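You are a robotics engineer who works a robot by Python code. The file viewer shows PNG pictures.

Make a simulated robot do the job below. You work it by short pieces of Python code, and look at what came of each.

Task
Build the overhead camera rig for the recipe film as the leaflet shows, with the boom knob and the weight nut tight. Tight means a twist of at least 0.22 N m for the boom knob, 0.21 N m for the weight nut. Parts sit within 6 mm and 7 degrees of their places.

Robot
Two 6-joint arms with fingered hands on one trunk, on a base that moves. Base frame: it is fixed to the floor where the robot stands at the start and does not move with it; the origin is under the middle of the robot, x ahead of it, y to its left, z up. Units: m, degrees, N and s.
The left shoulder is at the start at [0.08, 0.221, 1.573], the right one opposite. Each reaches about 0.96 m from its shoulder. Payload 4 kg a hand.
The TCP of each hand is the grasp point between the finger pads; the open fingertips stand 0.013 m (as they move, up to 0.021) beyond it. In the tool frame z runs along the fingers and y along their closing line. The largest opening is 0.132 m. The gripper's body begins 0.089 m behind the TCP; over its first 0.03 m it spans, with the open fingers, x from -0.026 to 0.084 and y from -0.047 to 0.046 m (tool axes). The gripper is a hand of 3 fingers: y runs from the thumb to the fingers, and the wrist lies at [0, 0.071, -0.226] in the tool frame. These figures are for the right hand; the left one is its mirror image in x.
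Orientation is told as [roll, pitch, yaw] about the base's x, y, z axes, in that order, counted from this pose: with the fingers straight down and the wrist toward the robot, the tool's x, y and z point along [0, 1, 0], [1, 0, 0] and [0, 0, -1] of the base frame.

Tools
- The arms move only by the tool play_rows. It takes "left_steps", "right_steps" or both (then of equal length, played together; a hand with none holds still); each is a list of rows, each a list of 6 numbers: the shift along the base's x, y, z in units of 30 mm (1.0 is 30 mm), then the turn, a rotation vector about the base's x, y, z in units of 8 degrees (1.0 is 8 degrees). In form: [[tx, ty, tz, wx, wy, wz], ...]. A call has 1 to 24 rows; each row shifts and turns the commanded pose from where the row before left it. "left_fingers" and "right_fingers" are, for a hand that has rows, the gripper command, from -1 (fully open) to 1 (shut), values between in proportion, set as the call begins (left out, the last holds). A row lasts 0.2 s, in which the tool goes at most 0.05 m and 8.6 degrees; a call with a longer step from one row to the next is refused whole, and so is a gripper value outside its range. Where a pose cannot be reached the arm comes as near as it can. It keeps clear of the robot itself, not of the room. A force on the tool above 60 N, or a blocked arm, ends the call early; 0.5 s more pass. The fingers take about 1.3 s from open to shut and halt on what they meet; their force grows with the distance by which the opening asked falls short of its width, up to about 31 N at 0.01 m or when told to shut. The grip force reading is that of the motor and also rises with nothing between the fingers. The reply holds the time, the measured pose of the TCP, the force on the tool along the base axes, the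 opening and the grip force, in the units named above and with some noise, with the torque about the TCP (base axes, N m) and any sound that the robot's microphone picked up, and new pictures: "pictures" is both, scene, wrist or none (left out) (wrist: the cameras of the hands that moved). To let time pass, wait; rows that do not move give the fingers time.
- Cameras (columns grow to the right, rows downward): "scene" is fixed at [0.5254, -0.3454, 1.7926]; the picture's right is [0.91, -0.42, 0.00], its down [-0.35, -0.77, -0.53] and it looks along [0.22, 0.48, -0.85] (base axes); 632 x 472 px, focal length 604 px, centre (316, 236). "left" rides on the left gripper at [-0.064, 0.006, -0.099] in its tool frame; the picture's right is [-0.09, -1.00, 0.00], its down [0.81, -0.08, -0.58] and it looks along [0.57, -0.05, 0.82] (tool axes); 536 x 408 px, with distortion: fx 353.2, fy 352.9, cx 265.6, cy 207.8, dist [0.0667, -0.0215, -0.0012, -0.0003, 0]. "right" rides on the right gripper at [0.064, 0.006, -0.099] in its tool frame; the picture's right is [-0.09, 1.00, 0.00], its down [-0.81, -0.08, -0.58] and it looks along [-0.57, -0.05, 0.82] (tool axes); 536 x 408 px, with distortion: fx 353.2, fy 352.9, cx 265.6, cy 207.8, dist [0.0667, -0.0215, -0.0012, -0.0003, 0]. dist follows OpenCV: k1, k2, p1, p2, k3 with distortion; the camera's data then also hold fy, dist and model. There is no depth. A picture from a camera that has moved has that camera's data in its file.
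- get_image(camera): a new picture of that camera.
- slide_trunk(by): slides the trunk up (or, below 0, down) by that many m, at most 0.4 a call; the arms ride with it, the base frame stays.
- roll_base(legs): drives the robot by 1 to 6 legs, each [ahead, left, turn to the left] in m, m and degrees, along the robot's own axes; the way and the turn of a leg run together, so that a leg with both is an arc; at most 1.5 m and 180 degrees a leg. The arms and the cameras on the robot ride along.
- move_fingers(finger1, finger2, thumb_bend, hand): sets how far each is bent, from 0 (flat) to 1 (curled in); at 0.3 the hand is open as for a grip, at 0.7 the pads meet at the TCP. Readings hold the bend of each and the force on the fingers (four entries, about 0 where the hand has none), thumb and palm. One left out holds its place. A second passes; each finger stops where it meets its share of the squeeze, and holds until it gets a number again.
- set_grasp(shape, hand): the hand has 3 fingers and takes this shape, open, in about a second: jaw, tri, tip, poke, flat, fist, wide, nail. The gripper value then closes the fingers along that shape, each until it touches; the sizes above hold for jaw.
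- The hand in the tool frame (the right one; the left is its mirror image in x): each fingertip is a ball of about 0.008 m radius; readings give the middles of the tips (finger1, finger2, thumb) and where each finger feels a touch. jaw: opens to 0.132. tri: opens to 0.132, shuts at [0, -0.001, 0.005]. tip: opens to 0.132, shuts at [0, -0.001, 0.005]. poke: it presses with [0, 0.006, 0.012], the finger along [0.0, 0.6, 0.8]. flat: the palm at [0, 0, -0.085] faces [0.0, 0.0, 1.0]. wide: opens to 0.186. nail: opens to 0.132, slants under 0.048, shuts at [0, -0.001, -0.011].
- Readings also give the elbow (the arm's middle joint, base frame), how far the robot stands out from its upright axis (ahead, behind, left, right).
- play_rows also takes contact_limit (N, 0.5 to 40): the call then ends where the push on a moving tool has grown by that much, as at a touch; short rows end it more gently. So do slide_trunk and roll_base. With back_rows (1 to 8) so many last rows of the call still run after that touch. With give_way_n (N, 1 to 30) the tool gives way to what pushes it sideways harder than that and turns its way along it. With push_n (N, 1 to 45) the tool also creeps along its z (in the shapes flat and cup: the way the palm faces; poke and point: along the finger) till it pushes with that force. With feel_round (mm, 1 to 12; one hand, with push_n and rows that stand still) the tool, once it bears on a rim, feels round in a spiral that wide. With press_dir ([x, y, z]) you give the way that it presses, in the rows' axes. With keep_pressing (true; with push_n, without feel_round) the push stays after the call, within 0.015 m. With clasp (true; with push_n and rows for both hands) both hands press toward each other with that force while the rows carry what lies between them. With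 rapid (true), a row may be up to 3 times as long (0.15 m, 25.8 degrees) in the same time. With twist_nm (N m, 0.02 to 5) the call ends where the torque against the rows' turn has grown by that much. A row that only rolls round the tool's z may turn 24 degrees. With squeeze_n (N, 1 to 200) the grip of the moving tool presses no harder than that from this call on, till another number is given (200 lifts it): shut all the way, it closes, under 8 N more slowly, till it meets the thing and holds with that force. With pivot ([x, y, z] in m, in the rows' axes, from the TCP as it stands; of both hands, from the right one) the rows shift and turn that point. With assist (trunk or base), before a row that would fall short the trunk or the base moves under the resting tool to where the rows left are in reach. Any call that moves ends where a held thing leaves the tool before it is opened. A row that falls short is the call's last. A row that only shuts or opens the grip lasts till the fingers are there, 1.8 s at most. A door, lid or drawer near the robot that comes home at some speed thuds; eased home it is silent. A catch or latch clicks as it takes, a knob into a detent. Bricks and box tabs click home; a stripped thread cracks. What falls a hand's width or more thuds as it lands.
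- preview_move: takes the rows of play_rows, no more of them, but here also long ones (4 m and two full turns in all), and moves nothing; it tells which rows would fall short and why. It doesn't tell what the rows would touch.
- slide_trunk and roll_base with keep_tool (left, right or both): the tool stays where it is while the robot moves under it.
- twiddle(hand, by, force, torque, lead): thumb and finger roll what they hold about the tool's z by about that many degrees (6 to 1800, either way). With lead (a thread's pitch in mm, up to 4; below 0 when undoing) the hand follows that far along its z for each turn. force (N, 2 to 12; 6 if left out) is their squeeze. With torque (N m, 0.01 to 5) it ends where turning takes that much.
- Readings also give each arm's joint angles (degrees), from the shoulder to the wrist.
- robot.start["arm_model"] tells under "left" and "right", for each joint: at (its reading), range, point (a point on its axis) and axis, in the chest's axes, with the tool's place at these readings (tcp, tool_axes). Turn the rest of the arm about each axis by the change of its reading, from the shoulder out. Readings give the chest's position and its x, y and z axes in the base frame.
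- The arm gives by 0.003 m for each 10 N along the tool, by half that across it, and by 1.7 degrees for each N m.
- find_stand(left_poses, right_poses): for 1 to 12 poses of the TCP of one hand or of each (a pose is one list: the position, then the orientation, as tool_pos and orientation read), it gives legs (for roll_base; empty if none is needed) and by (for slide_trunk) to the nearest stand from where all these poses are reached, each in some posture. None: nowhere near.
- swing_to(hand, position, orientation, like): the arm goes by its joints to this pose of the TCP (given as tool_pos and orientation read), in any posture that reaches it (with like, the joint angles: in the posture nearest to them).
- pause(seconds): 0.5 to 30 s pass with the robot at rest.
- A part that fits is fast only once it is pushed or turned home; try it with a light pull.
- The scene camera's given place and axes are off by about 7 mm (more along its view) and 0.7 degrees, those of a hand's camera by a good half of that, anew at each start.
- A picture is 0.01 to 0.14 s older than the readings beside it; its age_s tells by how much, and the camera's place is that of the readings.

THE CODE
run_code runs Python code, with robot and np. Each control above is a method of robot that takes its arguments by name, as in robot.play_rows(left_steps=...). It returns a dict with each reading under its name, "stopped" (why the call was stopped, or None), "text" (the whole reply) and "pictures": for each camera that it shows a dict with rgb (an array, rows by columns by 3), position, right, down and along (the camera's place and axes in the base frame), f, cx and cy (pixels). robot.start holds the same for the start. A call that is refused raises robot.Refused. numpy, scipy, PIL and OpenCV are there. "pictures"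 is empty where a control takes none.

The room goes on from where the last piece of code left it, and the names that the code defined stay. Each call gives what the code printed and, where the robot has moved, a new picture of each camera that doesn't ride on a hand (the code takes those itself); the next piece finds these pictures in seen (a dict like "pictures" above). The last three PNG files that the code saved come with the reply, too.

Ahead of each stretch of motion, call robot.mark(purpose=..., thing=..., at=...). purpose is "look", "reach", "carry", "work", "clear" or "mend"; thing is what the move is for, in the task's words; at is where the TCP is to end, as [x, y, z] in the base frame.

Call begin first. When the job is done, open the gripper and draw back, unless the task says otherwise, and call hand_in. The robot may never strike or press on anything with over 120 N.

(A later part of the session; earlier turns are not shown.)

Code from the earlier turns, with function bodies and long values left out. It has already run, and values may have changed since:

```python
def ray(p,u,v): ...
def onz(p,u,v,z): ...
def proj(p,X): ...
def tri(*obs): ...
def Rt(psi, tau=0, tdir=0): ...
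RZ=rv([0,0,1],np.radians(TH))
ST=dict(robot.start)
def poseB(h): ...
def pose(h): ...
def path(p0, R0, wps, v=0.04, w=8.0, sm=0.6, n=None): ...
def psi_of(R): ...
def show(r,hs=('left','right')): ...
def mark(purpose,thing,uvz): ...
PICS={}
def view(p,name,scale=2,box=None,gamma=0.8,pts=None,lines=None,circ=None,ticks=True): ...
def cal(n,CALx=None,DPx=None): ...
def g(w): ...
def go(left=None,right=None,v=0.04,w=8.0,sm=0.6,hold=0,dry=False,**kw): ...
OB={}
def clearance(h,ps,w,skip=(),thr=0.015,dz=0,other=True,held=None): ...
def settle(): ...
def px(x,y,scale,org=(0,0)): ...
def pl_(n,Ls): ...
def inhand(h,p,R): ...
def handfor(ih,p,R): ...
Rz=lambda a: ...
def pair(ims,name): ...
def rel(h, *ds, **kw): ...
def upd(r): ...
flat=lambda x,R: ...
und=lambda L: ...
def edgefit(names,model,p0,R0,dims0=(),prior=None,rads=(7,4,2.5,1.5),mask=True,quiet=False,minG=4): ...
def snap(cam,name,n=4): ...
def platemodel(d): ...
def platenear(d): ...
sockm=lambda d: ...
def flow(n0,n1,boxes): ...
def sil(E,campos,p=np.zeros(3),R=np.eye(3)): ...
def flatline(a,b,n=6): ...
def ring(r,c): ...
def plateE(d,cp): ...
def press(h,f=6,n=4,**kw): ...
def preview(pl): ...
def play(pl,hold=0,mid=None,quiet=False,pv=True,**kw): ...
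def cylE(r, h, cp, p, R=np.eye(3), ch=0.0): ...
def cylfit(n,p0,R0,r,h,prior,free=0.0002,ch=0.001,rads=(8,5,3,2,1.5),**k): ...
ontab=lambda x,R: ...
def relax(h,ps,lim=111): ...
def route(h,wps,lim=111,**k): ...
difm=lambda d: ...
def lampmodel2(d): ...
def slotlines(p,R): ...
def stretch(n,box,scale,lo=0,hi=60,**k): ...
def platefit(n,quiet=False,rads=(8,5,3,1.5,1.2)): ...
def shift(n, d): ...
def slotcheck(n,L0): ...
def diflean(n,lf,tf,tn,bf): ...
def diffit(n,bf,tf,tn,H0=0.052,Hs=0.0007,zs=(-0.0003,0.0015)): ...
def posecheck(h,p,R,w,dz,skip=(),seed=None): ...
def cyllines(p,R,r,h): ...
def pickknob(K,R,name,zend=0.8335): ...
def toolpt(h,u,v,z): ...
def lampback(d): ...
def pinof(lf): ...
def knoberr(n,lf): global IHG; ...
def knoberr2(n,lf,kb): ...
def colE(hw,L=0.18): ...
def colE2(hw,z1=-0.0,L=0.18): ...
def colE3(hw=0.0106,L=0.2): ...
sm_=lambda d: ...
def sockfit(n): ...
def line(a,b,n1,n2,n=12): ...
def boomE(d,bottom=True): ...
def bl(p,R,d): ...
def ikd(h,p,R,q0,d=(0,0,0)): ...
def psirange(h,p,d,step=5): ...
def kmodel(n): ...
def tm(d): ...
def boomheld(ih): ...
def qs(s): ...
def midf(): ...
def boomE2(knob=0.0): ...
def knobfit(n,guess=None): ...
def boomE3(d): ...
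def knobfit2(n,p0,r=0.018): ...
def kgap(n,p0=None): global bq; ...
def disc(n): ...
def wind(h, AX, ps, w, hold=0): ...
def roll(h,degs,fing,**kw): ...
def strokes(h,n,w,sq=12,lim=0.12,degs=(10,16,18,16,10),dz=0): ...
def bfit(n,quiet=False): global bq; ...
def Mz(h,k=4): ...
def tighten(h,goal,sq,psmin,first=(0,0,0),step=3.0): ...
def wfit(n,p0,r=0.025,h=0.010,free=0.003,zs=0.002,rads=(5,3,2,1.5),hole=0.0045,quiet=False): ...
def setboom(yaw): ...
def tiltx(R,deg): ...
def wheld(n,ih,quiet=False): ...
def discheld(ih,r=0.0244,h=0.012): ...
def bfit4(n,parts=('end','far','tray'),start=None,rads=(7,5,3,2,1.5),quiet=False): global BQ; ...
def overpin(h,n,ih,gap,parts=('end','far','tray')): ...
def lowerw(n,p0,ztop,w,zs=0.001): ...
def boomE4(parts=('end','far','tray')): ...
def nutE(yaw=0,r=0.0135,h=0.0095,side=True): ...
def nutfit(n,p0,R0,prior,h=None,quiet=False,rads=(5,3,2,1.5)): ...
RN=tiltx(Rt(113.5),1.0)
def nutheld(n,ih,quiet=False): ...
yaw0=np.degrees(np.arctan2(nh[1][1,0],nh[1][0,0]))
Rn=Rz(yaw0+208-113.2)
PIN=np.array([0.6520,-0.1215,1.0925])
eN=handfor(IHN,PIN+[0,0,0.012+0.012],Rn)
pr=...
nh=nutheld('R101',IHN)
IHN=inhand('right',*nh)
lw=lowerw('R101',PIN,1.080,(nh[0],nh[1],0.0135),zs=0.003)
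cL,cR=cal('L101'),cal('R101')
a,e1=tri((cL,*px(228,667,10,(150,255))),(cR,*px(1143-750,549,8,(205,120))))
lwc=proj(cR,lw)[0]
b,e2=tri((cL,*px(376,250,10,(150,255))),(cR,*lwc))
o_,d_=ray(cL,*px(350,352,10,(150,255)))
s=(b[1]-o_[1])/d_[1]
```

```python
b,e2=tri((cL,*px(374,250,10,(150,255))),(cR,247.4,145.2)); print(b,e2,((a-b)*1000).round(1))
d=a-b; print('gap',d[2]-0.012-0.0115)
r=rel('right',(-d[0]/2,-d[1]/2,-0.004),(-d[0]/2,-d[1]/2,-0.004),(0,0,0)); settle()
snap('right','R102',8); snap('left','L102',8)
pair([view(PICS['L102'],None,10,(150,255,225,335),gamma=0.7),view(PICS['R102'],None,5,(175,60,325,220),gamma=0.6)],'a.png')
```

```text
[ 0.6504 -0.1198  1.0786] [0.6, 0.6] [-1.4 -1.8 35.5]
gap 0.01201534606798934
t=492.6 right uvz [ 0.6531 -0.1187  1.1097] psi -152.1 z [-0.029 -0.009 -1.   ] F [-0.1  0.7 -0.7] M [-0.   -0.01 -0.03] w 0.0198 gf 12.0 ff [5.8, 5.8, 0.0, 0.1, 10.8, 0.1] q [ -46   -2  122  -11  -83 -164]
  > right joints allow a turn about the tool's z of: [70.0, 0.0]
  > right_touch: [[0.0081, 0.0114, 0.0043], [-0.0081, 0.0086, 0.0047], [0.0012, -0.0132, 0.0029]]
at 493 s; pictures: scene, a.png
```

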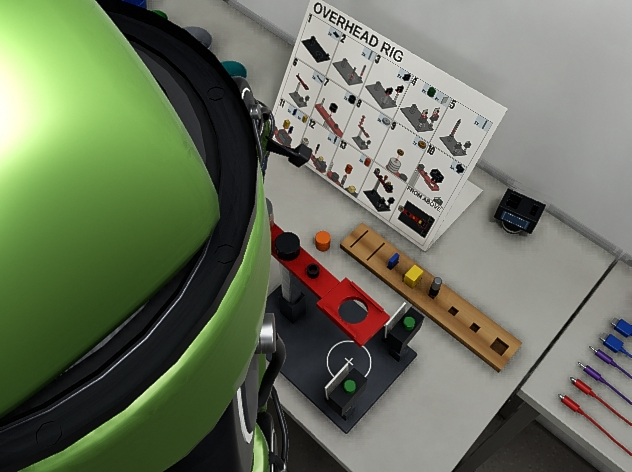

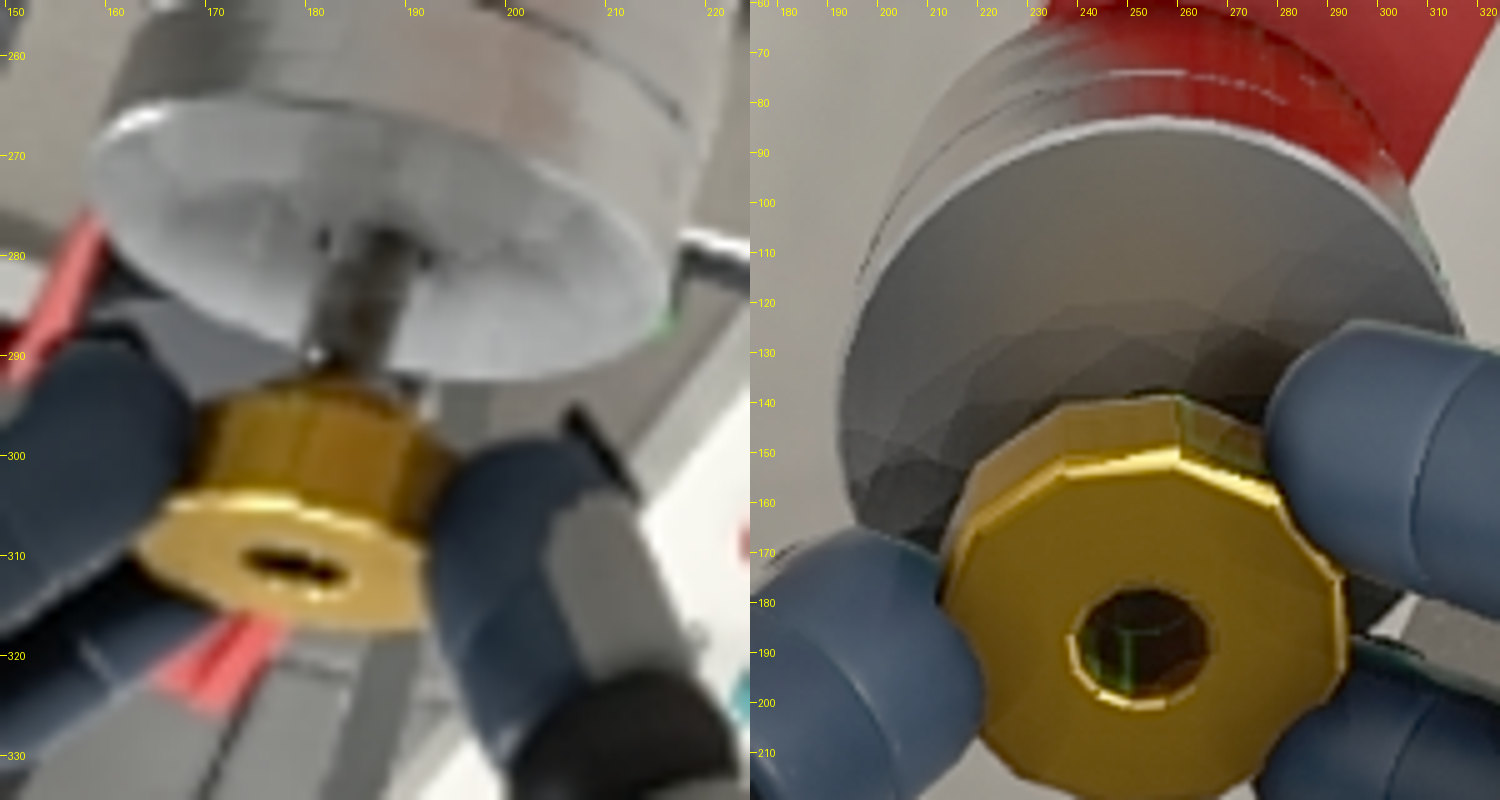

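```python
nh2=nutheld('R102',IHN,quiet=True)
l1=lowerw('R101',b+[0,0,0],1.0825,(nh[0],nh[1],0.0135),zs=0.0001)
l2=lowerw('R102',b,1.0825,(nh2[0],nh2[1],0.0135),zs=0.0001)
pb1=onz(cal('R101'),247.4,145.2,1.0825); pb2=pb1+(l2-l1); q=proj(cal('R102'),pb2)[0]; print(q)
cL,cR=cal('L102'),cal('R102')
a,e1=tri((cL,*px(294,567,10,(150,255))),(cR,*px(1143-750,549,8,(205,120))))
b,e2=tri((cL,*px(374,250,10,(150,255))),(cR,*q)); d=a-b; print(e1,e2,(d*1000).round(1))
z0=pose('right')[0][2]
if np.abs(d[:2]).max()<0.003:
    r=rel('right',(-d[0]*0.9,-d[1]*0.9,0),(0,0,0),*[(0,0,-0.0015)]*10,contact_limit=2.5)
    print('down',(z0-pose('right')[0][2])*1000)
snap('right','R103',8); snap('left','L103',8)
pair([view(PICS['L103'],None,10,(150,255,225,335),gamma=0.7),view(PICS['R103'],None,5,(175,60,325,220),gamma=0.6)],'a.png')
```

```text
['R101'] pos [ 0.6513 -0.1212  1.0825] moved [ 0.9 -1.3 -0. ] yaw 0.0 tilt [ 0. -0.] dims [] n [33] rms 0.11 sd [0.1 0.1 0.1] [0.1 0.1 0.1]
['R102'] pos [ 0.6516 -0.121   1.0825] moved [ 1.2 -1.1 -0. ] yaw 0.0 tilt [ 0. -0.] dims [] n [33] rms 0.34 sd [0.1 0.1 0.1] [0.1 0.1 0.1]
[255.9679 149.8944]
[0.7, 0.7] [0.7, 0.7] [ 1.1  0.9 27.7]
STOPPED: stopped in row 11 (right hand): the force on the tool changed by as much as was asked; the commanded pose now lies on the row's line, as far along as the tool got
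t=495.9 right uvz [ 0.6519 -0.1178  1.099 ] psi -152.0 z [-0.029 -0.011 -1.   ] F [-0.6 -0.2  0.7] M [-0.01  0.02 -0.02] w 0.0201 gf 12.4 ff [6.4, 6.8, 0.0, 0.0, 11.3, 0.1] q [ -46   -3  121  -11  -81 -163]
  > right joints allow a turn about the tool's z of: [70.0, 0.0]
  > stopped in row 11 (right hand): the force on the tool changed by as much as was asked; the commanded pose now lies on the row's line, as far along as the tool got
  > right_touch: [[0.0077, 0.0117, 0.0045], [-0.0086, 0.0092, 0.0051], [0.0013, -0.0131, 0.0032]]
down 10.47033952817622
at 496 s; pictures: scene, a.png
```

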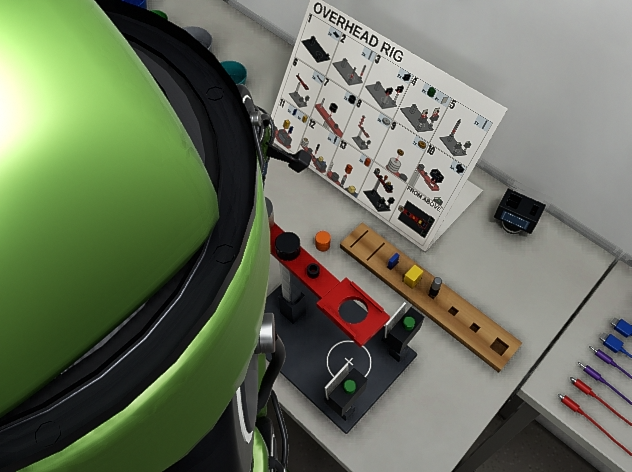

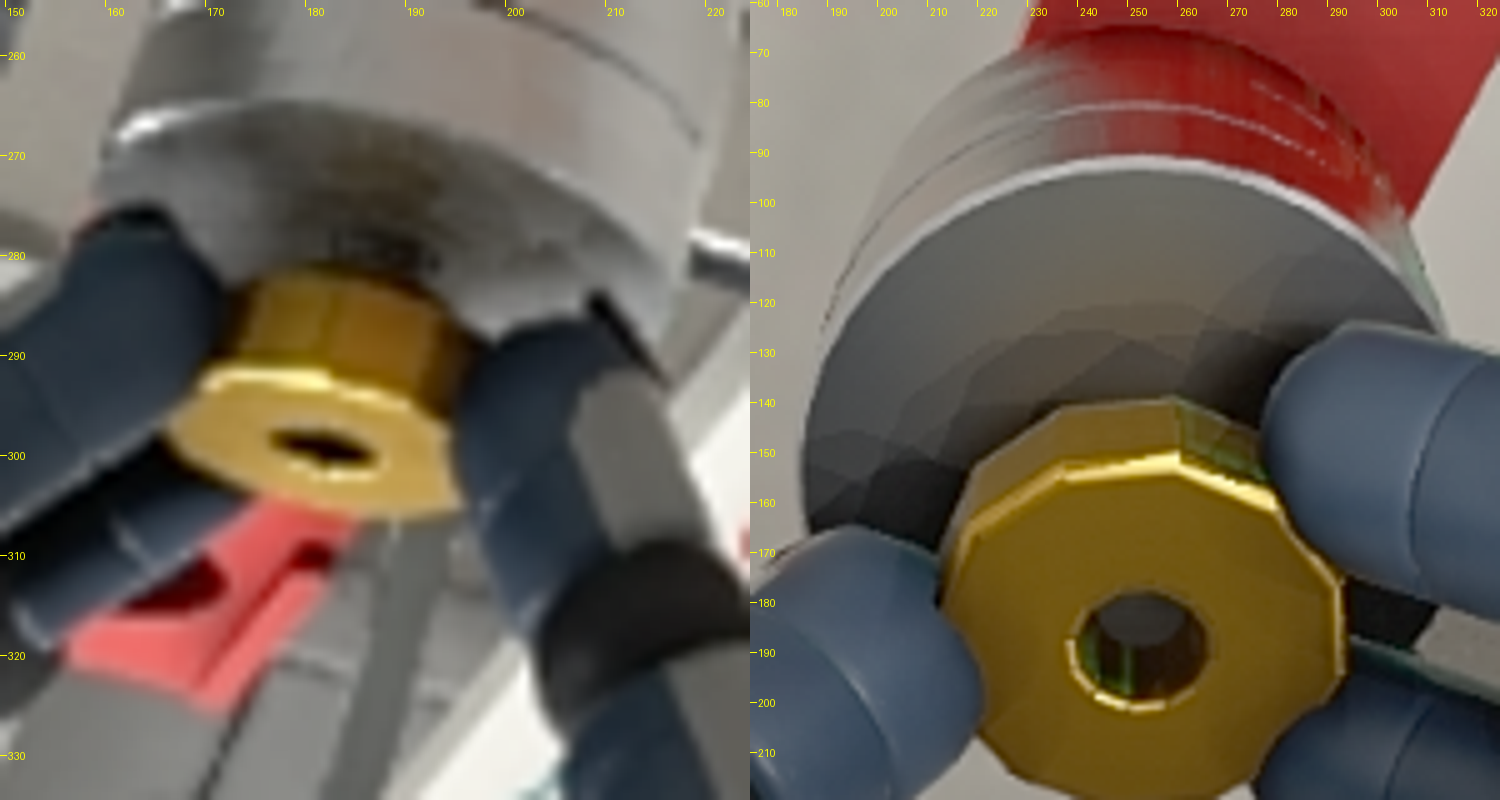

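```python
mark('work','weight nut',(0.652,-0.119,1.094))
nh=nutheld('R103',IHN); IHN=inhand('right',*nh)
t,S=pose('right'); c0=t+S@np.array([0.0013,0.0008,0.006])
ps=[]
for a in(4,12,20,28,36,44,52,60,67):
    Q=Rz(-a); ps.append((c0+Q@(t-c0),Q@S))
clearance('right',ps,0.02,thr=0.02,skip=('bpin',))
r=play({'right':ps},push_n=3,press_dir=[0,0,-1])
snap('right','R104',8); snap('left','L104',8)
pair([view(PICS['L104'],None,10,(150,255,225,335),gamma=0.7),view(PICS['R104'],None,5,(175,60,325,220),gamma=0.6)],'a.png')
```

```text
['R103'] pos [ 0.652  -0.1194  1.0995] moved [ 0.   0.3 -0.1] yaw 102.5 tilt [-0.5  0.5] dims [0.0089 0.0042] n [35] rms 0.14 sd [0.2 0.6 0.9] [0.9 0.8 1.4]
right 9 rows; short: [] qmin [ -52   -2  110  -41 -111 -160] qmax [ -46    6  120  -14  -82 -106] | near: {'wts': (5, 0, 'finger')}
t=498.3 right uvz [ 0.6533 -0.1189  1.0977] psi 141.1 z [-0.017  0.023 -1.   ] F [0.  1.6 1.9] M [-0.01  0.01  0.03] w 0.0201 gf 12.4 ff [7.1, 7.2, 0.0, 0.1, 11.7, 0.0] q [ -52    5  111  -42 -111 -106]
  > right joints allow a turn about the tool's z of: [0.0, -70.0]
  > right_touch: [[0.0085, 0.0119, 0.0052], [-0.0068, 0.0095, 0.0052], [0.0013, -0.0127, 0.0032]]
at 498 s; pictures: scene, a.png
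```

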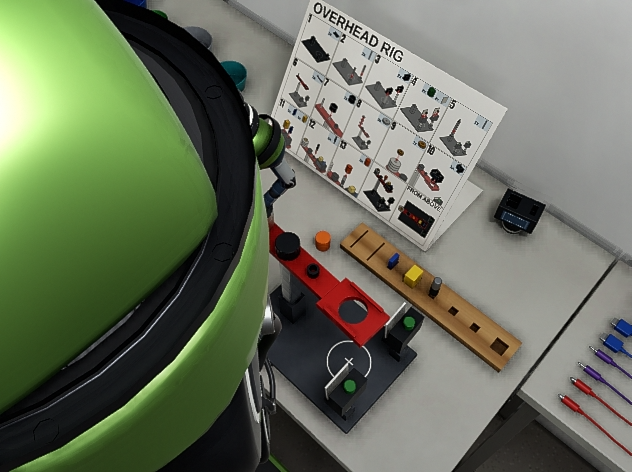

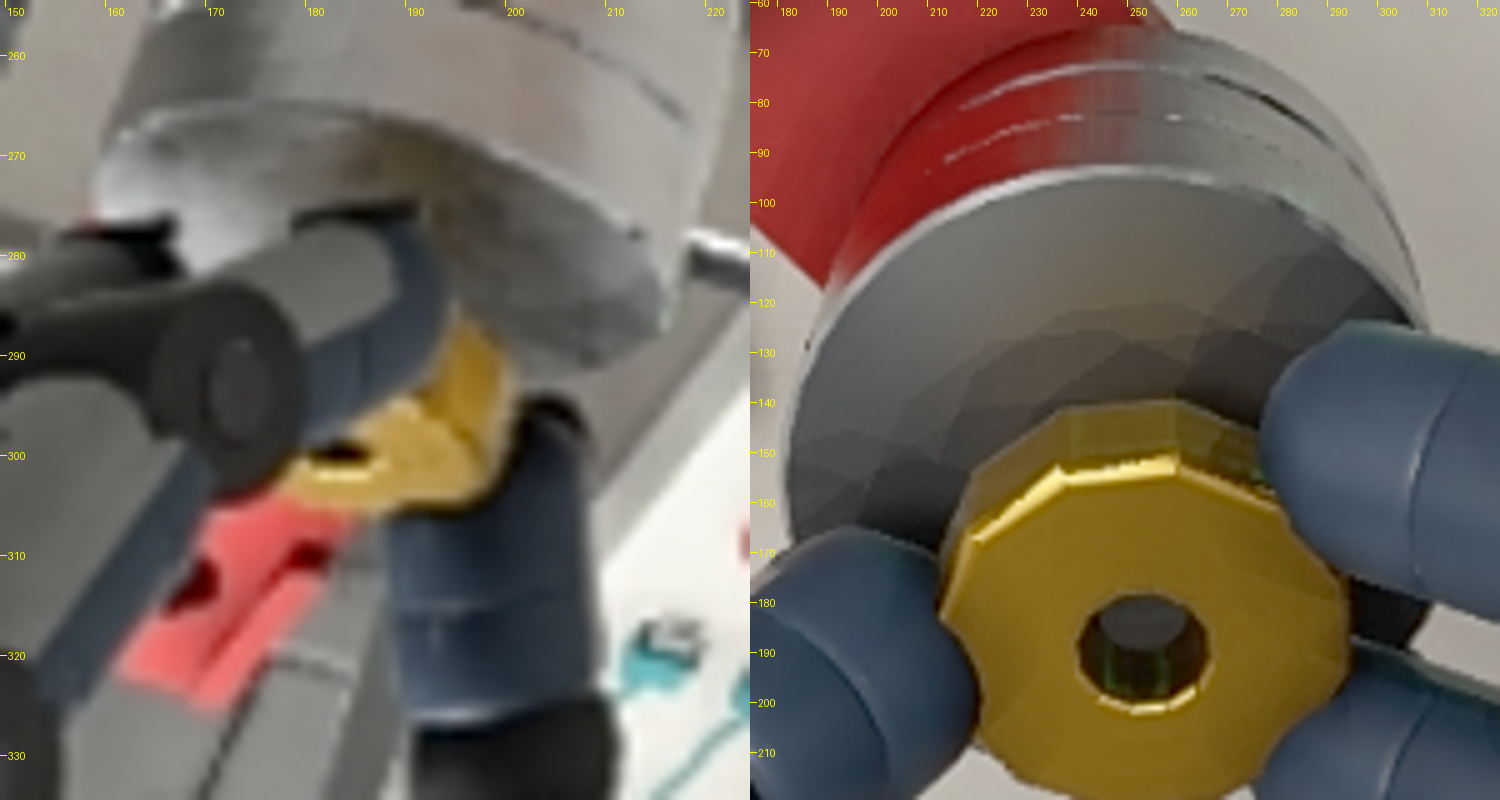

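```python
nh=nutheld('R104',IHN); t,S=pose('right'); c0=t+S@np.array([0.0013,0.0008,0.006]); print(c0,nh[0])
AXN=np.array([0.6522,-0.1195,1.0965])
r=upd(robot.play_rows(right_steps=[[0]*6],right_fingers=g(0.034)))
r=wind('right',AXN,211,0.034); show(r,['right'])
snap('right','R105',6); snap('left','L105',6)
r=roll('right',[10,16,18,16,10],1,squeeze_n=10,twist_nm=0.12); show(r,['right'])
if not r.get('stopped'): ok=strokes('right',7,0.034,sq=10,lim=0.12)
snap('right','R106',6); snap('left','L106',6)
pair([view(PICS['L105'],None,8,(150,255,225,335),gamma=0.7),view(PICS['R105'],None,4,(175,60,325,220),gamma=0.6),view(PICS['R106'],None,4,(175,60,325,220),gamma=0.6)],'a.png')
```

```text
['R104'] pos [ 0.6517 -0.1196  1.0987] moved [-0.2 -0.1  0.5] yaw 36.3 tilt [0.2 1. ] dims [0.0088 0.0041] n [34] rms 0.17 sd [0.4 0.4 1. ] [0.7 0.9 1.4]
[ 0.6517 -0.1192  1.0917] [ 0.6517 -0.1196  1.0987]
t=502.0 right uvz [ 0.6528 -0.1198  1.0976] psi -149.2 z [ 0.005  0.001 -1.   ] F [-0.2  0.3  1. ] M [ 0.02 -0.01 -0.05] w 0.0333 gf 0.0 ff [0.0, 0.0, 0.0, 0.0, 0.0, 0.1] q [ -46   -4  121  -10  -78 -166]
  > right joints allow a turn about the tool's z of: [70.0, 0.0]
t=504.2 right uvz [ 0.6513 -0.1206  1.0961] psi 140.8 z [ 0.006  0.004 -1.   ] F [-0.6 -4.8 -0.1] M [-0.01  0.03  0.05] w 0.018 gf 9.6 ff [5.6, 4.8, 0.1, 0.0, 11.9, 0.0] q [ -54    5  111  -44 -111 -105]
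  > right joints allow a turn about the tool's z of: [0.0, -70.0]
  > right_touch: [[0.0086, 0.0119, 0.0051], [-0.008, 0.0149, 0.0047], [-0.0005, -0.0118, 0.0038]]
0 509.3 [ 0.6515 -0.1196  1.0976] [ 0.652  -0.1195  1.0962] 211 141 F [-0.1  0.2 -0.3] M [0.01, 0.01, 0.03] gf 10.1
1 514.1 [ 0.6541 -0.1194  1.0973] [ 0.6522 -0.1205  1.0966] 211 141 F [-0.9 -3.5 -0.1] M [-0.02, 0.05, 0.0] gf 9.9
2 519.3 [ 0.6534 -0.1185  1.0986] [ 0.6537 -0.1188  1.0977] 211 141 F [-0.5 -2.8  0.2] M [0.02, 0.02, 0.02] gf 9.5
3 524.1 [ 0.6511 -0.1182  1.0991] [ 0.6522 -0.12    1.0971] 211 141 F [ 0.7 -2.2  0.1] M [-0.03, 0.01, 0.05] gf 9.7
4 529.3 [ 0.6525 -0.1183  1.0979] [ 0.6525 -0.1204  1.0966] 211 141 F [-1.6 -1.8  0. ] M [-0.01, 0.03, 0.04] gf 10.2
5 534.1 [ 0.6541 -0.1181  1.0958] [ 0.6531 -0.1211  1.0966] 211 141 F [-2.  -3.8 -0.2] M [0.01, -0.01, 0.05] gf 9.9
6 539.3 [ 0.6524 -0.1188  1.0971] [ 0.6528 -0.1198  1.0979] 211 140 F [-0.4 -4.2  0.4] M [-0.02, 0.0, 0.02] gf 9.5
total 490.2365432448826
at 539 s; pictures: scene, a.png
```

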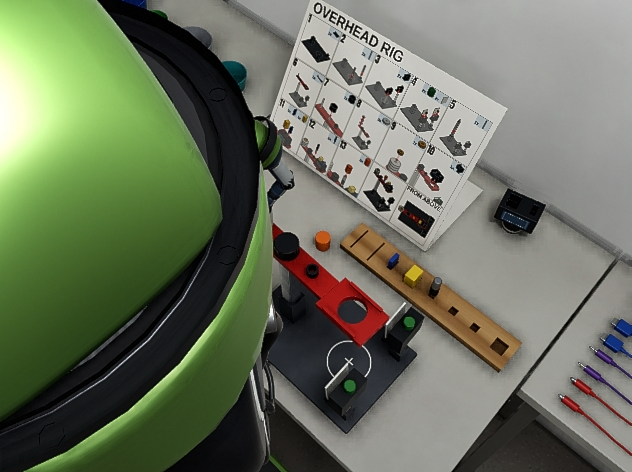

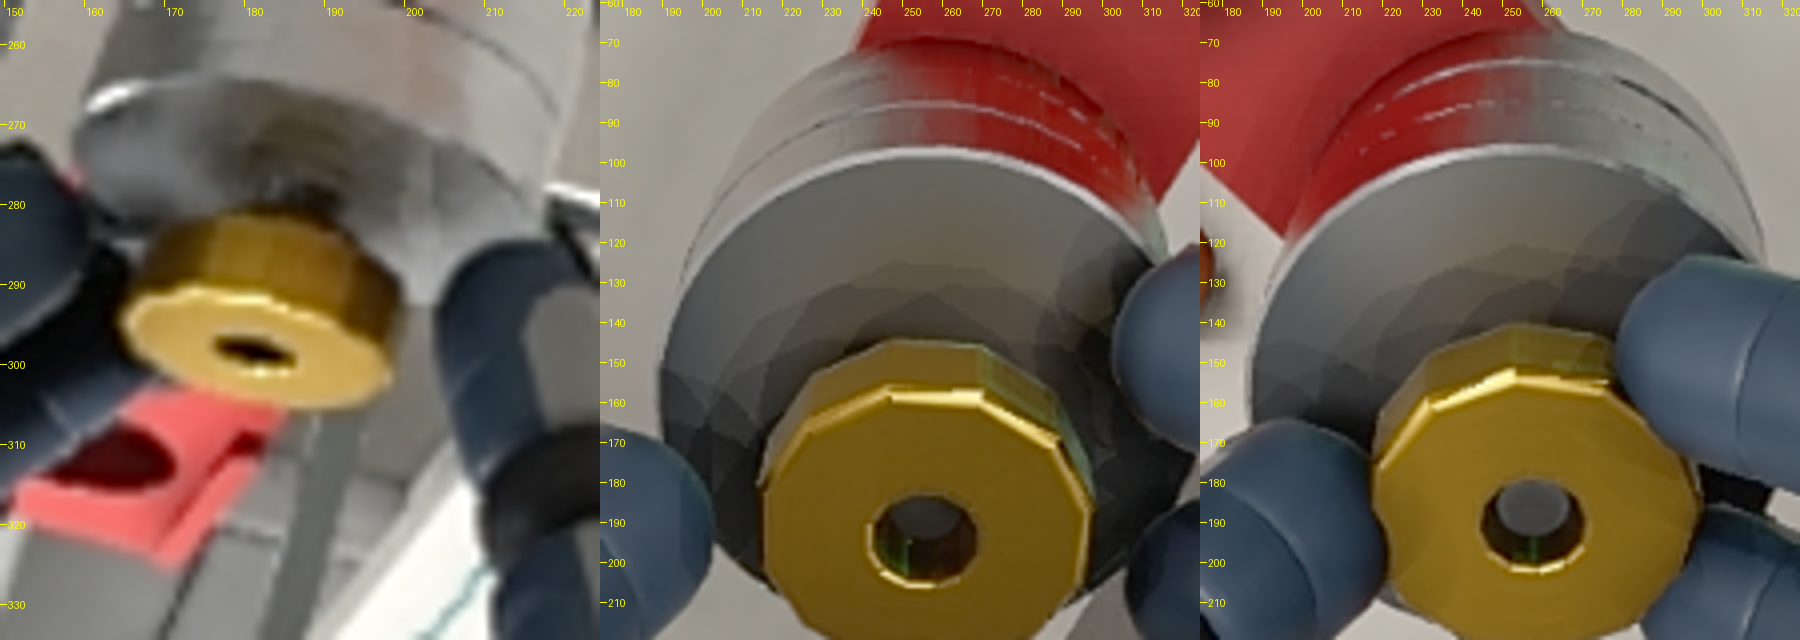

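```python
def strokes2(h,n,w,sq=12,lim=0.12,degs=(10,16,18,16,10),shifts=()):
    tot=0
    for i in range(n):
        z=poseB(h)[1][:,2]; rows=[[0]*6]+[[0,0,0]+[float(-x) for x in z*d/8] for d in degs[::-1]]
        if i<len(shifts) and shifts[i] is not None: rows.append([float(x) for x in RZ@np.array(shifts[i])/0.03]+[0,0,0])
        r=upd(robot.play_rows(**{h+'_steps':rows,h+'_fingers':g(w)}))
        if r.get('stopped'): show(r,[h]); return False
        pa=pose(h)[0].copy(); a0=psi_of(pose(h)[1])
        r=roll(h,degs,1,squeeze_n=sq,twist_nm=lim); a1=psi_of(pose(h)[1]); tot+=(a0-a1)%360
        F=RZ.T@np.array(ST[h+'_force']); print(i,ST['t'],pa,pose(h)[0],round(a0%360),round(a1%360),'F',F.round(1),'M',ST[h+'_ft_torque'],'gf',ST[h+'_grip_force'],'w',ST[h+'_grip_width'])
        if r.get('stopped') or np.linalg.norm(F)>7: show(r,[h]); return False
    print('total',tot); return True
ok=strokes2('right',6,0.034,sq=12,lim=0.12,shifts=[(-0.0003,-0.0008,-0.0013),None,None,(0,0,-0.0007)])
snap('right','R107',6); snap('left','L107',6)
pair([view(PICS['L107'],None,8,(150,255,225,335),gamma=0.7),view(PICS['R107'],None,4,(175,60,325,220),gamma=0.6)],'a.png')
```

```text
0 544.6 [ 0.6517 -0.1198  1.0952] [ 0.6515 -0.1224  1.0943] 211 141 F [-1.3 -2.8  0.4] M [-0.03, 0.01, 0.04] gf 12.2 w 0.0225
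1 549.6 [ 0.6521 -0.1198  1.0957] [ 0.6516 -0.1209  1.0958] 211 141 F [-0.8 -1.6 -0.1] M [0.02, 0.02, 0.05] gf 12.2 w 0.0199
2 554.9 [ 0.6519 -0.12    1.0972] [ 0.6524 -0.1217  1.0964] 211 141 F [-0.7 -1.4 -0.2] M [-0.03, 0.01, 0.0] gf 11.7 w 0.0191
3 559.0 [ 0.6533 -0.1206  1.0955] [ 0.6519 -0.1204  1.0944] 211 211 F [-0.4 -0.7  0.3] M [-0.14, 0.13, -0.02] gf 12.1 w 0.028
STOPPED: stopped in row 1 (right hand): the held thing left the tool; the commanded pose is now the measured one
t=559.0 right uvz [ 0.6519 -0.1204  1.0944] psi -149.2 z [ 0.008 -0.01  -1.   ] F [-0.4 -0.7  0.3] M [-0.08  0.17 -0.02] w 0.028 gf 12.1 ff [6.1, 5.2, 0.0, 0.0, 10.0, 0.0] q [ -46   -4  121  -11  -78 -166]
  > right joints allow a turn about the tool's z of: [70.0, 0.0]
  > stopped in row 1 (right hand): the held thing left the tool; the commanded pose is now the measured one
  > right_touch: [[0.007, 0.022, 0.0136], [-0.0071, 0.0214, 0.0142], [-0.0004, -0.0151, 0.003]]
at 561 s; pictures: scene, a.png
```

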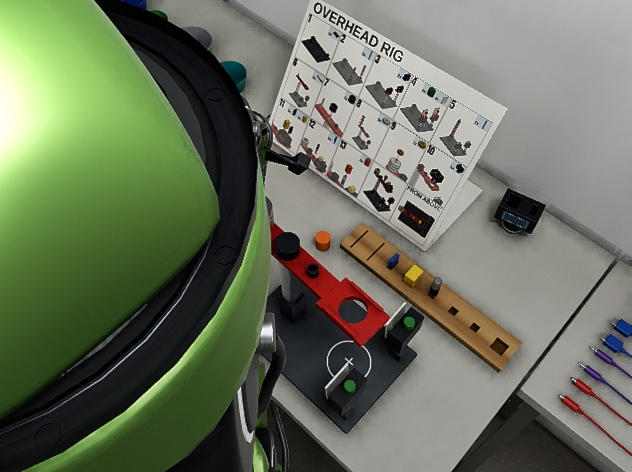

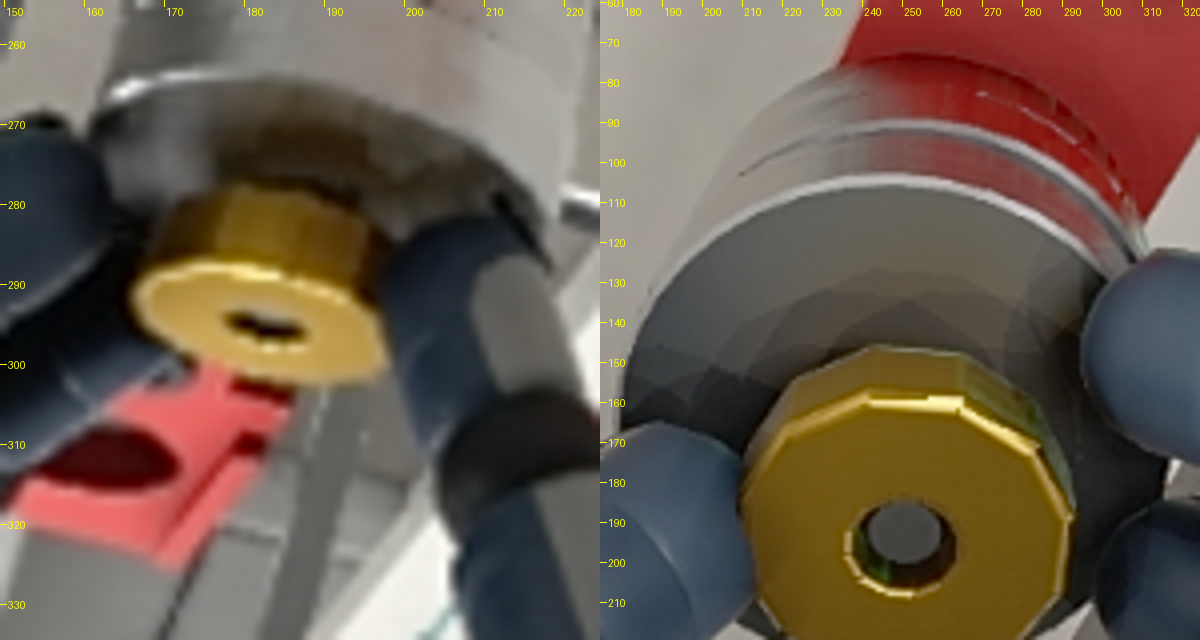

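```python
mark('mend','weight nut',(0.652,-0.1204,1.0957))
r=upd(robot.play_rows(right_steps=[[0]*6],right_fingers=g(0.032)))
r=go(right=[((0.6523,-0.1203,1.0960),Rt(211))],v=0.01,sm=0,hold=1)
mark('work','weight nut',(0.652,-0.1204,1.0957))
r=roll('right',[10,16,18,16,10],1,squeeze_n=14,twist_nm=0.12); show(r,['right'])
if not r.get('stopped'): ok=strokes2('right',4,0.032,sq=14,lim=0.12)
snap('right','R108',6); snap('left','L108',6)
pair([view(PICS['L108'],None,8,(150,255,225,335),gamma=0.7),view(PICS['R108'],None,4,(175,60,325,220),gamma=0.6)],'a.png')
```

```text
t=562.8 right uvz [ 0.6528 -0.1199  1.0952] psi -149.0 z [-0.002 -0.007 -1.   ] F [-0.2  0.1  0.3] M [-0.04 -0.02  0.04] w 0.0319 gf 0.1 ff [0.1, 0.0, 0.1, 0.0, 0.1, 0.0] q [ -46   -4  121  -10  -78 -166]
  > right joints allow a turn about the tool's z of: [70.0, 0.0]
t=564.8 right uvz [ 0.6529 -0.121   1.0933] psi 141.1 z [ 0.003 -0.007 -1.   ] F [-1.6 -3.2 -0.9] M [0.01 0.04 0.04] w 0.0211 gf 14.3 ff [10.4, 4.7, 0.1, 0.0, 12.4, 0.1] q [ -54    5  110  -44 -111 -105]
  > right joints allow a turn about the tool's z of: [0.0, -70.0]
  > right_touch: [[0.0072, 0.0099, 0.0068], [-0.0085, 0.0133, 0.0045], [0.0003, -0.0122, 0.0037]]
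0 569.7 [ 0.653  -0.1219  1.0947] [ 0.652  -0.12    1.0941] 211 141 F [0.7 0.6 0.3] M [0.04, -0.02, -0.01] gf 13.7 w 0.0302
1 574.1 [ 0.6528 -0.1209  1.0936] [ 0.6539 -0.1198  1.0945] 211 141 F [ 0.4  0.7 -0.1] M [-0.05, -0.01, 0.01] gf 9.9 w 0.0292
2 577.9 [ 0.6517 -0.1203  1.0941] [ 0.6521 -0.1197  1.0949] 211 141 F [ 1.5 -0.3  0. ] M [0.03, -0.03, 0.04] gf 12.9 w 0.0262
3 582.2 [ 0.6518 -0.1204  1.0945] [ 0.652  -0.1212  1.0945] 211 141 F [-1.7 -1.3 -0.8] M [0.01, 0.03, 0.05] gf 12.7 w 0.0209
total 280.93013683592386
at 582 s; pictures: scene, a.png
```

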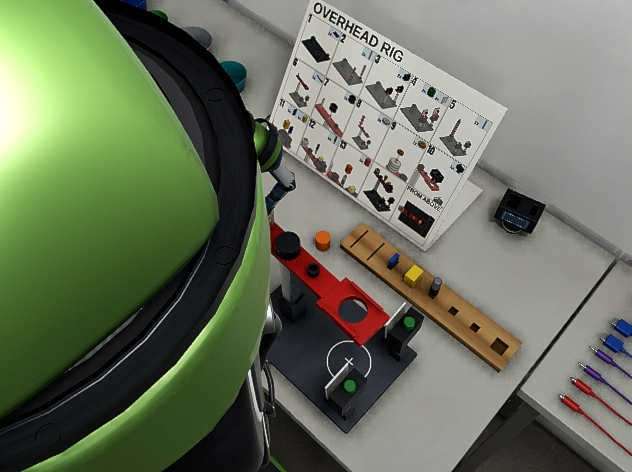

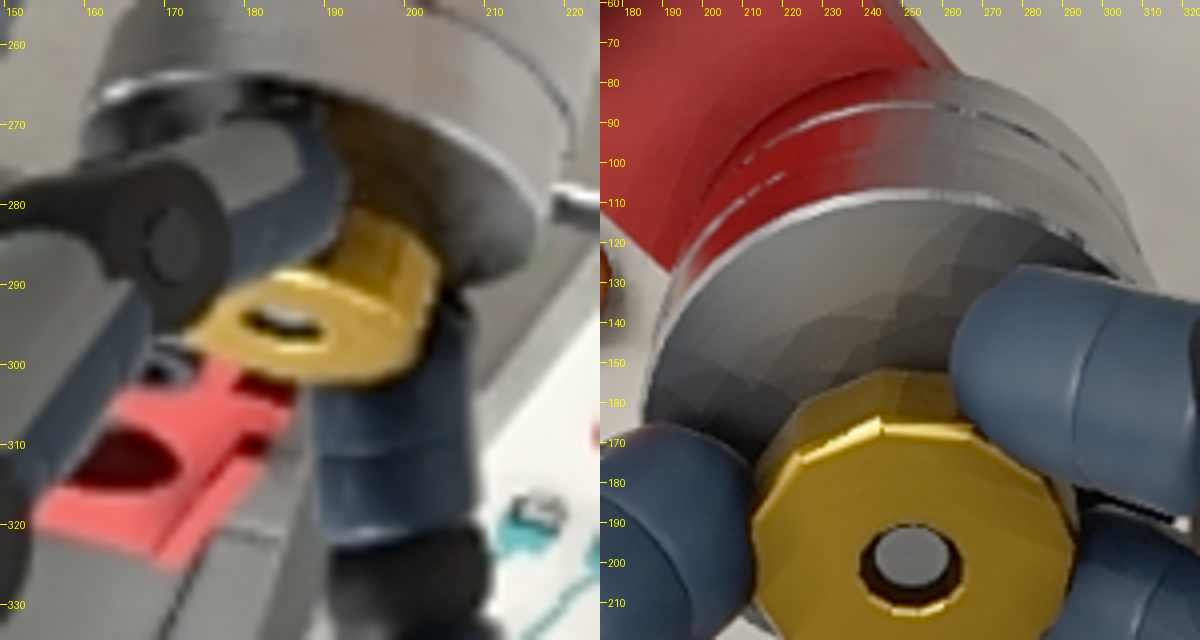

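```python
def nutstate(n,yaw=None,show_=True):
    t,S=PICS[n]['tcp']; c=cal(n)
    best=None
    for y in ([0,10,20] if yaw is None else [yaw]):
        f=nutfit(n,np.array([0.6525,-0.120,1.0935]),Rz(y),lambda x,R:flat(x,R),quiet=True,rads=(8,5,3,2,1.5))
        Ls=[e[0]@f[1].T+f[0] for e in sil(nutE(),c['position'],f[0],f[1])]
        if best is None: best=[]
        best.append(f)
    ys=[np.degrees(np.arctan2(f[1][1,0],f[1][0,0]))%30 for f in best]; f=best[1] if len(best)>1 else best[0]
    lw=lowerw(n,f[0],1.081,(f[0],f[1],0.0135),zs=0.004)
    print(n,'yaw',np.round(ys,1),'nut in tool',(S.T@(f[0]-t)*1000).round(1),'weight top in tool',(S.T@(lw-t)*1000).round(1))
    return f,lw
for n in('R105','R106','R107','R108'): f,lw=nutstate(n)
view(PICS['R108'],'a.png',5,(175,60,345,250),gamma=0.6,lines=pl_('R108',[e[0]@f[1].T+f[0] for e in nutE()]+cyllines(lw,np.eye(3),0.0244,0.0)))
print(ST['right_fingertips'],ST['right_touch'])
```

```text
['R105'] pos [ 0.6514 -0.1221  1.0827] moved [-0.1 -1.7  1.7] yaw 0.0 tilt [-0.  0.] dims [] n [30] rms 0.35 sd [0.1 0.2 0.6] [0.1 0.1 0.1]
R105 yaw [6.3 6.4 7.1] nut in tool [-0.2  1.4 -1.3] weight top in tool [ 1.2  2.5 14.9]
['R106'] pos [ 0.6524 -0.1195  1.0778] moved [ 1.5 -0.7 -3.2] yaw 0.0 tilt [-0. -0.] dims [] n [28] rms 0.36 sd [0.3 0.1 0.9] [0.1 0.1 0.1]
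R106 yaw [22.4  1.9 22.1] nut in tool [ 0.5  2.1 -0. ] weight top in tool [ 0.3  0.6 20.1]
['R107'] pos [ 0.6527 -0.1207  1.0844] moved [ 0.5 -0.1  3.4] yaw -0.0 tilt [-0. -0.] dims [] n [27] rms 0.32 sd [0.1 0.2 0.5] [0.1 0.1 0.1]
R107 yaw [ 5.2  5.8 17.6] nut in tool [ 0.4 -0.2 -2.8] weight top in tool [ 0.6 -0.5 10. ]
['R108'] pos [ 0.6531 -0.1194  1.0784] moved [ 1.7  1.7 -2.6] yaw -0.0 tilt [ 0. -0.] dims [] n [21] rms 0.29 sd [0.4 0.2 1.4] [0.1 0.1 0.1]
R108 yaw [25.   8.8 24.5] nut in tool [ 0.3  0.4 -4.5] weight top in tool [-1.9  0.3 16.2]
[[0.012, 0.0119, 0.0039], [-0.0125, 0.0159, 0.0046], [0.0003, -0.0215, 0.0023]] [[0.0065, 0.0086, 0.0035], [-0.008, 0.0119, 0.0057], [-0.0007, -0.0151, 0.004]]
at 582 s; pictures: a.png
```

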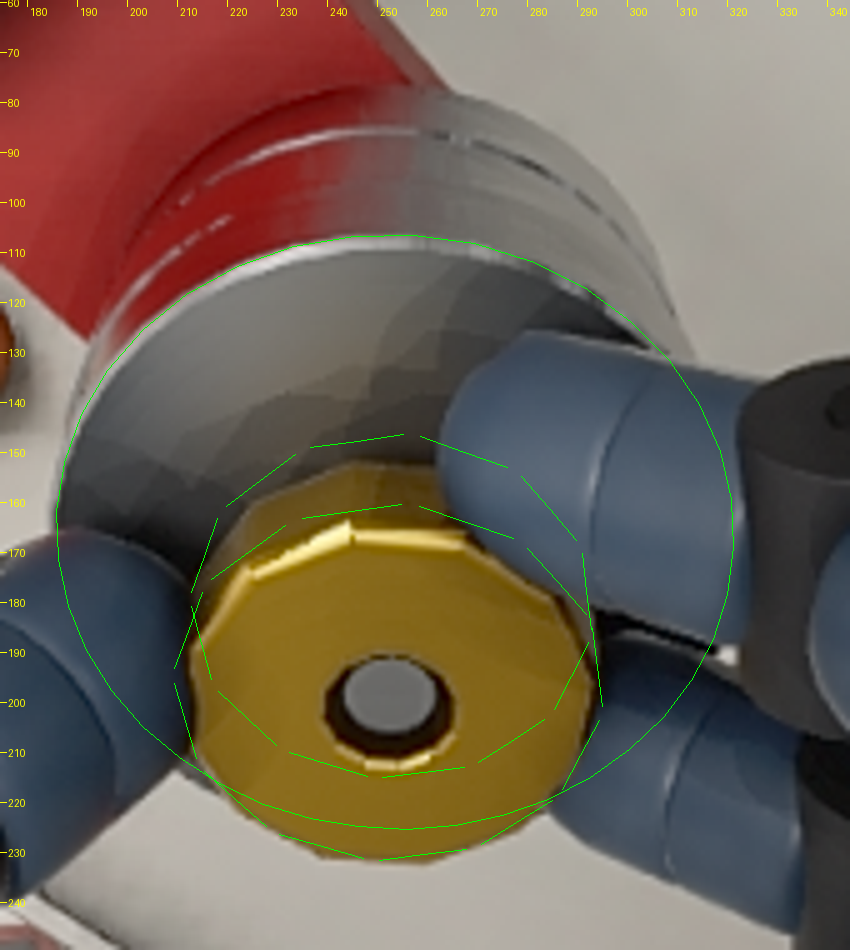

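```python
for n,q,z in(('R101',(253.6,188.3),1.0),('R105',px(925-600,540,4,(175,60)),1.5),('R106',px(1533-1200,524,4,(175,60)),3.0),('R107',px(900-600,546,4,(175,60)),1.5),('R108',(252.2,201.5),2.0)):
    t,S=PICS[n]['tcp']; l=toolpt('right',*q,z/1000); print(n,(l*1000).round(1),'uv',(t+S@l).round(4),'hand',t.round(4),'psi',round(psi_of(S)%360))
cL=cal('L105')
for n,m,q,qr in(('L105','R105',px(253,352,8,(150,255)),px(925-600,540,4,(175,60))),('L107','R107',px(264,328,8,(150,255)),px(900-600,546,4,(175,60))),('L108','R108',px(283,322,8,(150,255)),(252.2,201.5))):
    X,e=tri((cal(n),*q),(cal(m),*qr)); print(n,X,e)
```

```text
R101 [0.8 0.8 1. ] uv [ 0.6501 -0.1231  1.1169] hand [ 0.6504 -0.122   1.1178] psi 208
R105 [-2.   1.1  1.5] uv [ 0.6509 -0.1187  1.0961] hand [ 0.6528 -0.1198  1.0976] psi 211
R106 [-1.4  1.9  3. ] uv [ 0.6523 -0.1175  1.0949] hand [ 0.6528 -0.1198  1.0979] psi 140
R107 [-2.4 -1.   1.5] uv [ 0.6515 -0.1179  1.0929] hand [ 0.6519 -0.1204  1.0944] psi 211
R108 [-5.  -0.4  2. ] uv [ 0.6555 -0.1176  1.0926] hand [ 0.652  -0.1212  1.0945] psi 141
L105 [ 0.6502 -0.1187  1.096 ] [0.6, 0.6]
L107 [ 0.6515 -0.1181  1.0932] [0.2, 0.2]
L108 [ 0.6538 -0.1179  1.0929] [1.3, 1.3]
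at 582 s; pictures: none, as the robot has not moved
```

```python
snap('scene','S108',6)
def sboom(n): return edgefit([n],lambda d:boomE4(('far','tray','mid')),np.array([0.6485,-0.190,1.043]),Rz(-93),prior=lambda x,R:[R[0,2]/0.003,R[1,2]/0.003,(x[2]-1.043)/0.0003],rads=(4,3,2,1.5),minG=8,mask=False)
sboom('S86'); sboom('S108')
mark('mend','weight nut',(0.6525,-0.118,1.0965))
AXN=np.array([0.6526,-0.1180,1.0966])
r=upd(robot.play_rows(right_steps=[[0]*6],right_fingers=g(0.033)))
r=wind('right',AXN,211,0.033,hold=1); show(r,['right'])
snap('right','R109',6); snap('left','L109',6)
pair([view(PICS['L109'],None,8,(150,255,225,335),gamma=0.7),view(PICS['R109'],None,4,(175,60,325,230),gamma=0.6)],'a.png')
```

```text
['S86'] pos [ 0.6478 -0.1907  1.043 ] moved [-0.7 -0.7  0. ] yaw -92.2 tilt [ 0. -0.] dims [] n [106] rms 0.40 sd [0.3 0.2 0.3] [0.2 0.2 0.2]
['S108'] pos [ 0.6492 -0.1882  1.043 ] moved [ 0.7  1.8 -0. ] yaw -92.4 tilt [ 0. -0.] dims [] n [102] rms 0.43 sd [0.3 0.3 0.3] [0.2 0.2 0.2]
t=585.9 right uvz [ 0.6558 -0.1168  1.0968] psi -149.2 z [ 0.    -0.002 -1.   ] F [ 0.5 -0.2  0. ] M [-0.01 -0.01  0.01] w 0.0318 gf 0.1 ff [0.0, 0.0, 0.0, 0.0, 0.0, 0.0] q [ -46   -4  121  -10  -78 -166]
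  > right joints allow a turn about the tool's z of: [70.0, 0.0]
at 586 s; pictures: scene, a.png
```

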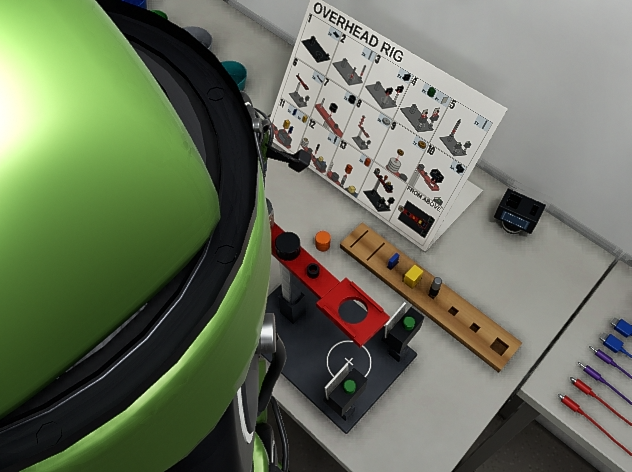

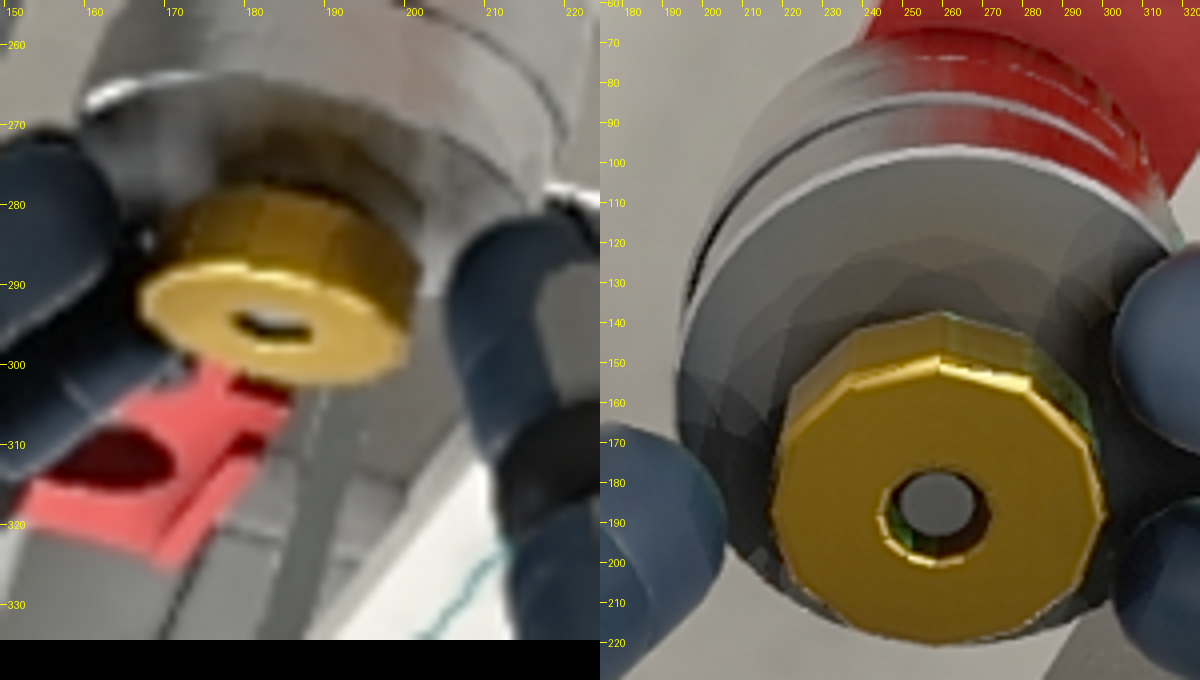

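```python
from scipy import ndimage as ndi
def nutpos(n,z=0.003):
    a=PICS[n]['rgb']; y=(a[...,0]>1.9*a[...,2]+8)&(a[...,1]>1.35*a[...,2]+5)&(a[...,0]>45)&(a[...,1]>0.55*a[...,0])
    y[:120]=0; y[260:]=0; y[:,:190]=0; y[:,320:]=0
    lab,k=ndi.label(y); big=lab==(np.bincount(lab[lab>0]).argmax()); hole=ndi.binary_fill_holes(big)&~big
    lab,k=ndi.label(hole); h=lab==(np.bincount(lab[lab>0]).argmax()); yy,xx=np.nonzero(h)
    q=((xx.min()+xx.max())/2,(yy.min()+yy.max())/2); return toolpt('right',*q,z),q,len(xx)
for n in('R101','R105','R108','R109'): l,q,k=nutpos(n); print(n,(l*1000).round(1),q,k)
cnt=[0]
def nstroke(sq=14,lim=0.12,degs=(10,16,18,16,10),back=True,w=0.032):
    h='right'
    if back:
        r=roll(h,[-d for d in degs[::-1]],g(w))
        if r.get('stopped'): show(r,[h]); return False
    snap('right','Rn',3); l,q,k=nutpos('Rn'); t,S=pose(h); d=S@np.r_[l[0]-0.0003,l[1]-0.0008,0]
    z=poseB(h)[1][:,2]; rows=[[0]*6]+[[0,0,0]+[float(x) for x in z*a/8] for a in degs]
    if np.linalg.norm(d)>0.0011: upd(robot.play_rows(right_steps=[[float(x) for x in RZ@d/0.03*0.9]+[0,0,0]]))
    r=upd(robot.play_rows(right_steps=rows,right_fingers=1,squeeze_n=sq,twist_nm=lim))
    F=RZ.T@np.array(ST[h+'_force']); snap('right','Rm',3); l2,_,_=nutpos('Rm')
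    print(ST['t'],'nut',(l[:2]*1000).round(1),'->',(l2[:2]*1000).round(1),pose(h)[0],round(psi_of(pose(h)[1])%360),'F',F.round(1),'Mz',ST[h+'_ft_torque'][2],'w',ST[h+'_grip_width'],'tz',[round(x[2]*1000,1) if x is not None and not isinstance(x,str) else None for x in ST['right_touch']])
    if r.get('stopped') or np.linalg.norm(F)>7 or ST[h+'_grip_width']>0.025: show(r,[h]); return False
    return True
mark('work','weight nut',(0.6525,-0.118,1.0965))
ok=nstroke(back=False)
for i in range(3):
    if ok: ok=nstroke()
snap('right','R110',6); snap('left','L110',6)
pair([view(PICS['L110'],None,8,(150,255,225,335),gamma=0.7),view(PICS['R110'],None,4,(175,60,325,230),gamma=0.6)],'a.png')
```

```text
R101 [-0.3  0.7  3. ] (np.float64(254.0), np.float64(188.0)) 463
R105 [-2.9  1.1  3. ] (np.float64(256.0), np.float64(194.5)) 461
R108 [-5.4 -0.4  3. ] (np.float64(252.5), np.float64(201.0)) 425
R109 [-0.5  2.4  3. ] (np.float64(259.0), np.float64(188.0)) 470
588.6 nut [-0.5  2.4] -> [-0.1  0.4] [ 0.652  -0.12    1.0953] 141 F [ 2.8 -0.8  0. ] Mz 0.0 w 0.0193 tz [4.2, 4.0, 3.7]
593.2 nut [1. 1.] -> [ 1.7 -0.4] [ 0.6516 -0.1178  1.0959] 141 F [3.9 1.4 1.3] Mz 0.05 w 0.0196 tz [5.4, 5.2, 4.2]
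599.0 nut [0.8 0.9] -> [ 1.9 -0.8] [ 0.6509 -0.1184  1.0953] 141 F [ 3.6 -0.2  0.6] Mz 0.05 w 0.0204 tz [5.3, 3.9, 2.6]
604.0 nut [0.9 1.4] -> [2. 0.] [ 0.6513 -0.1176  1.0965] 141 F [ 4.4 -0.3  0. ] Mz 0.03 w 0.0206 tz [5.3, 4.3, 2.7]
at 604 s; pictures: scene, a.png
```

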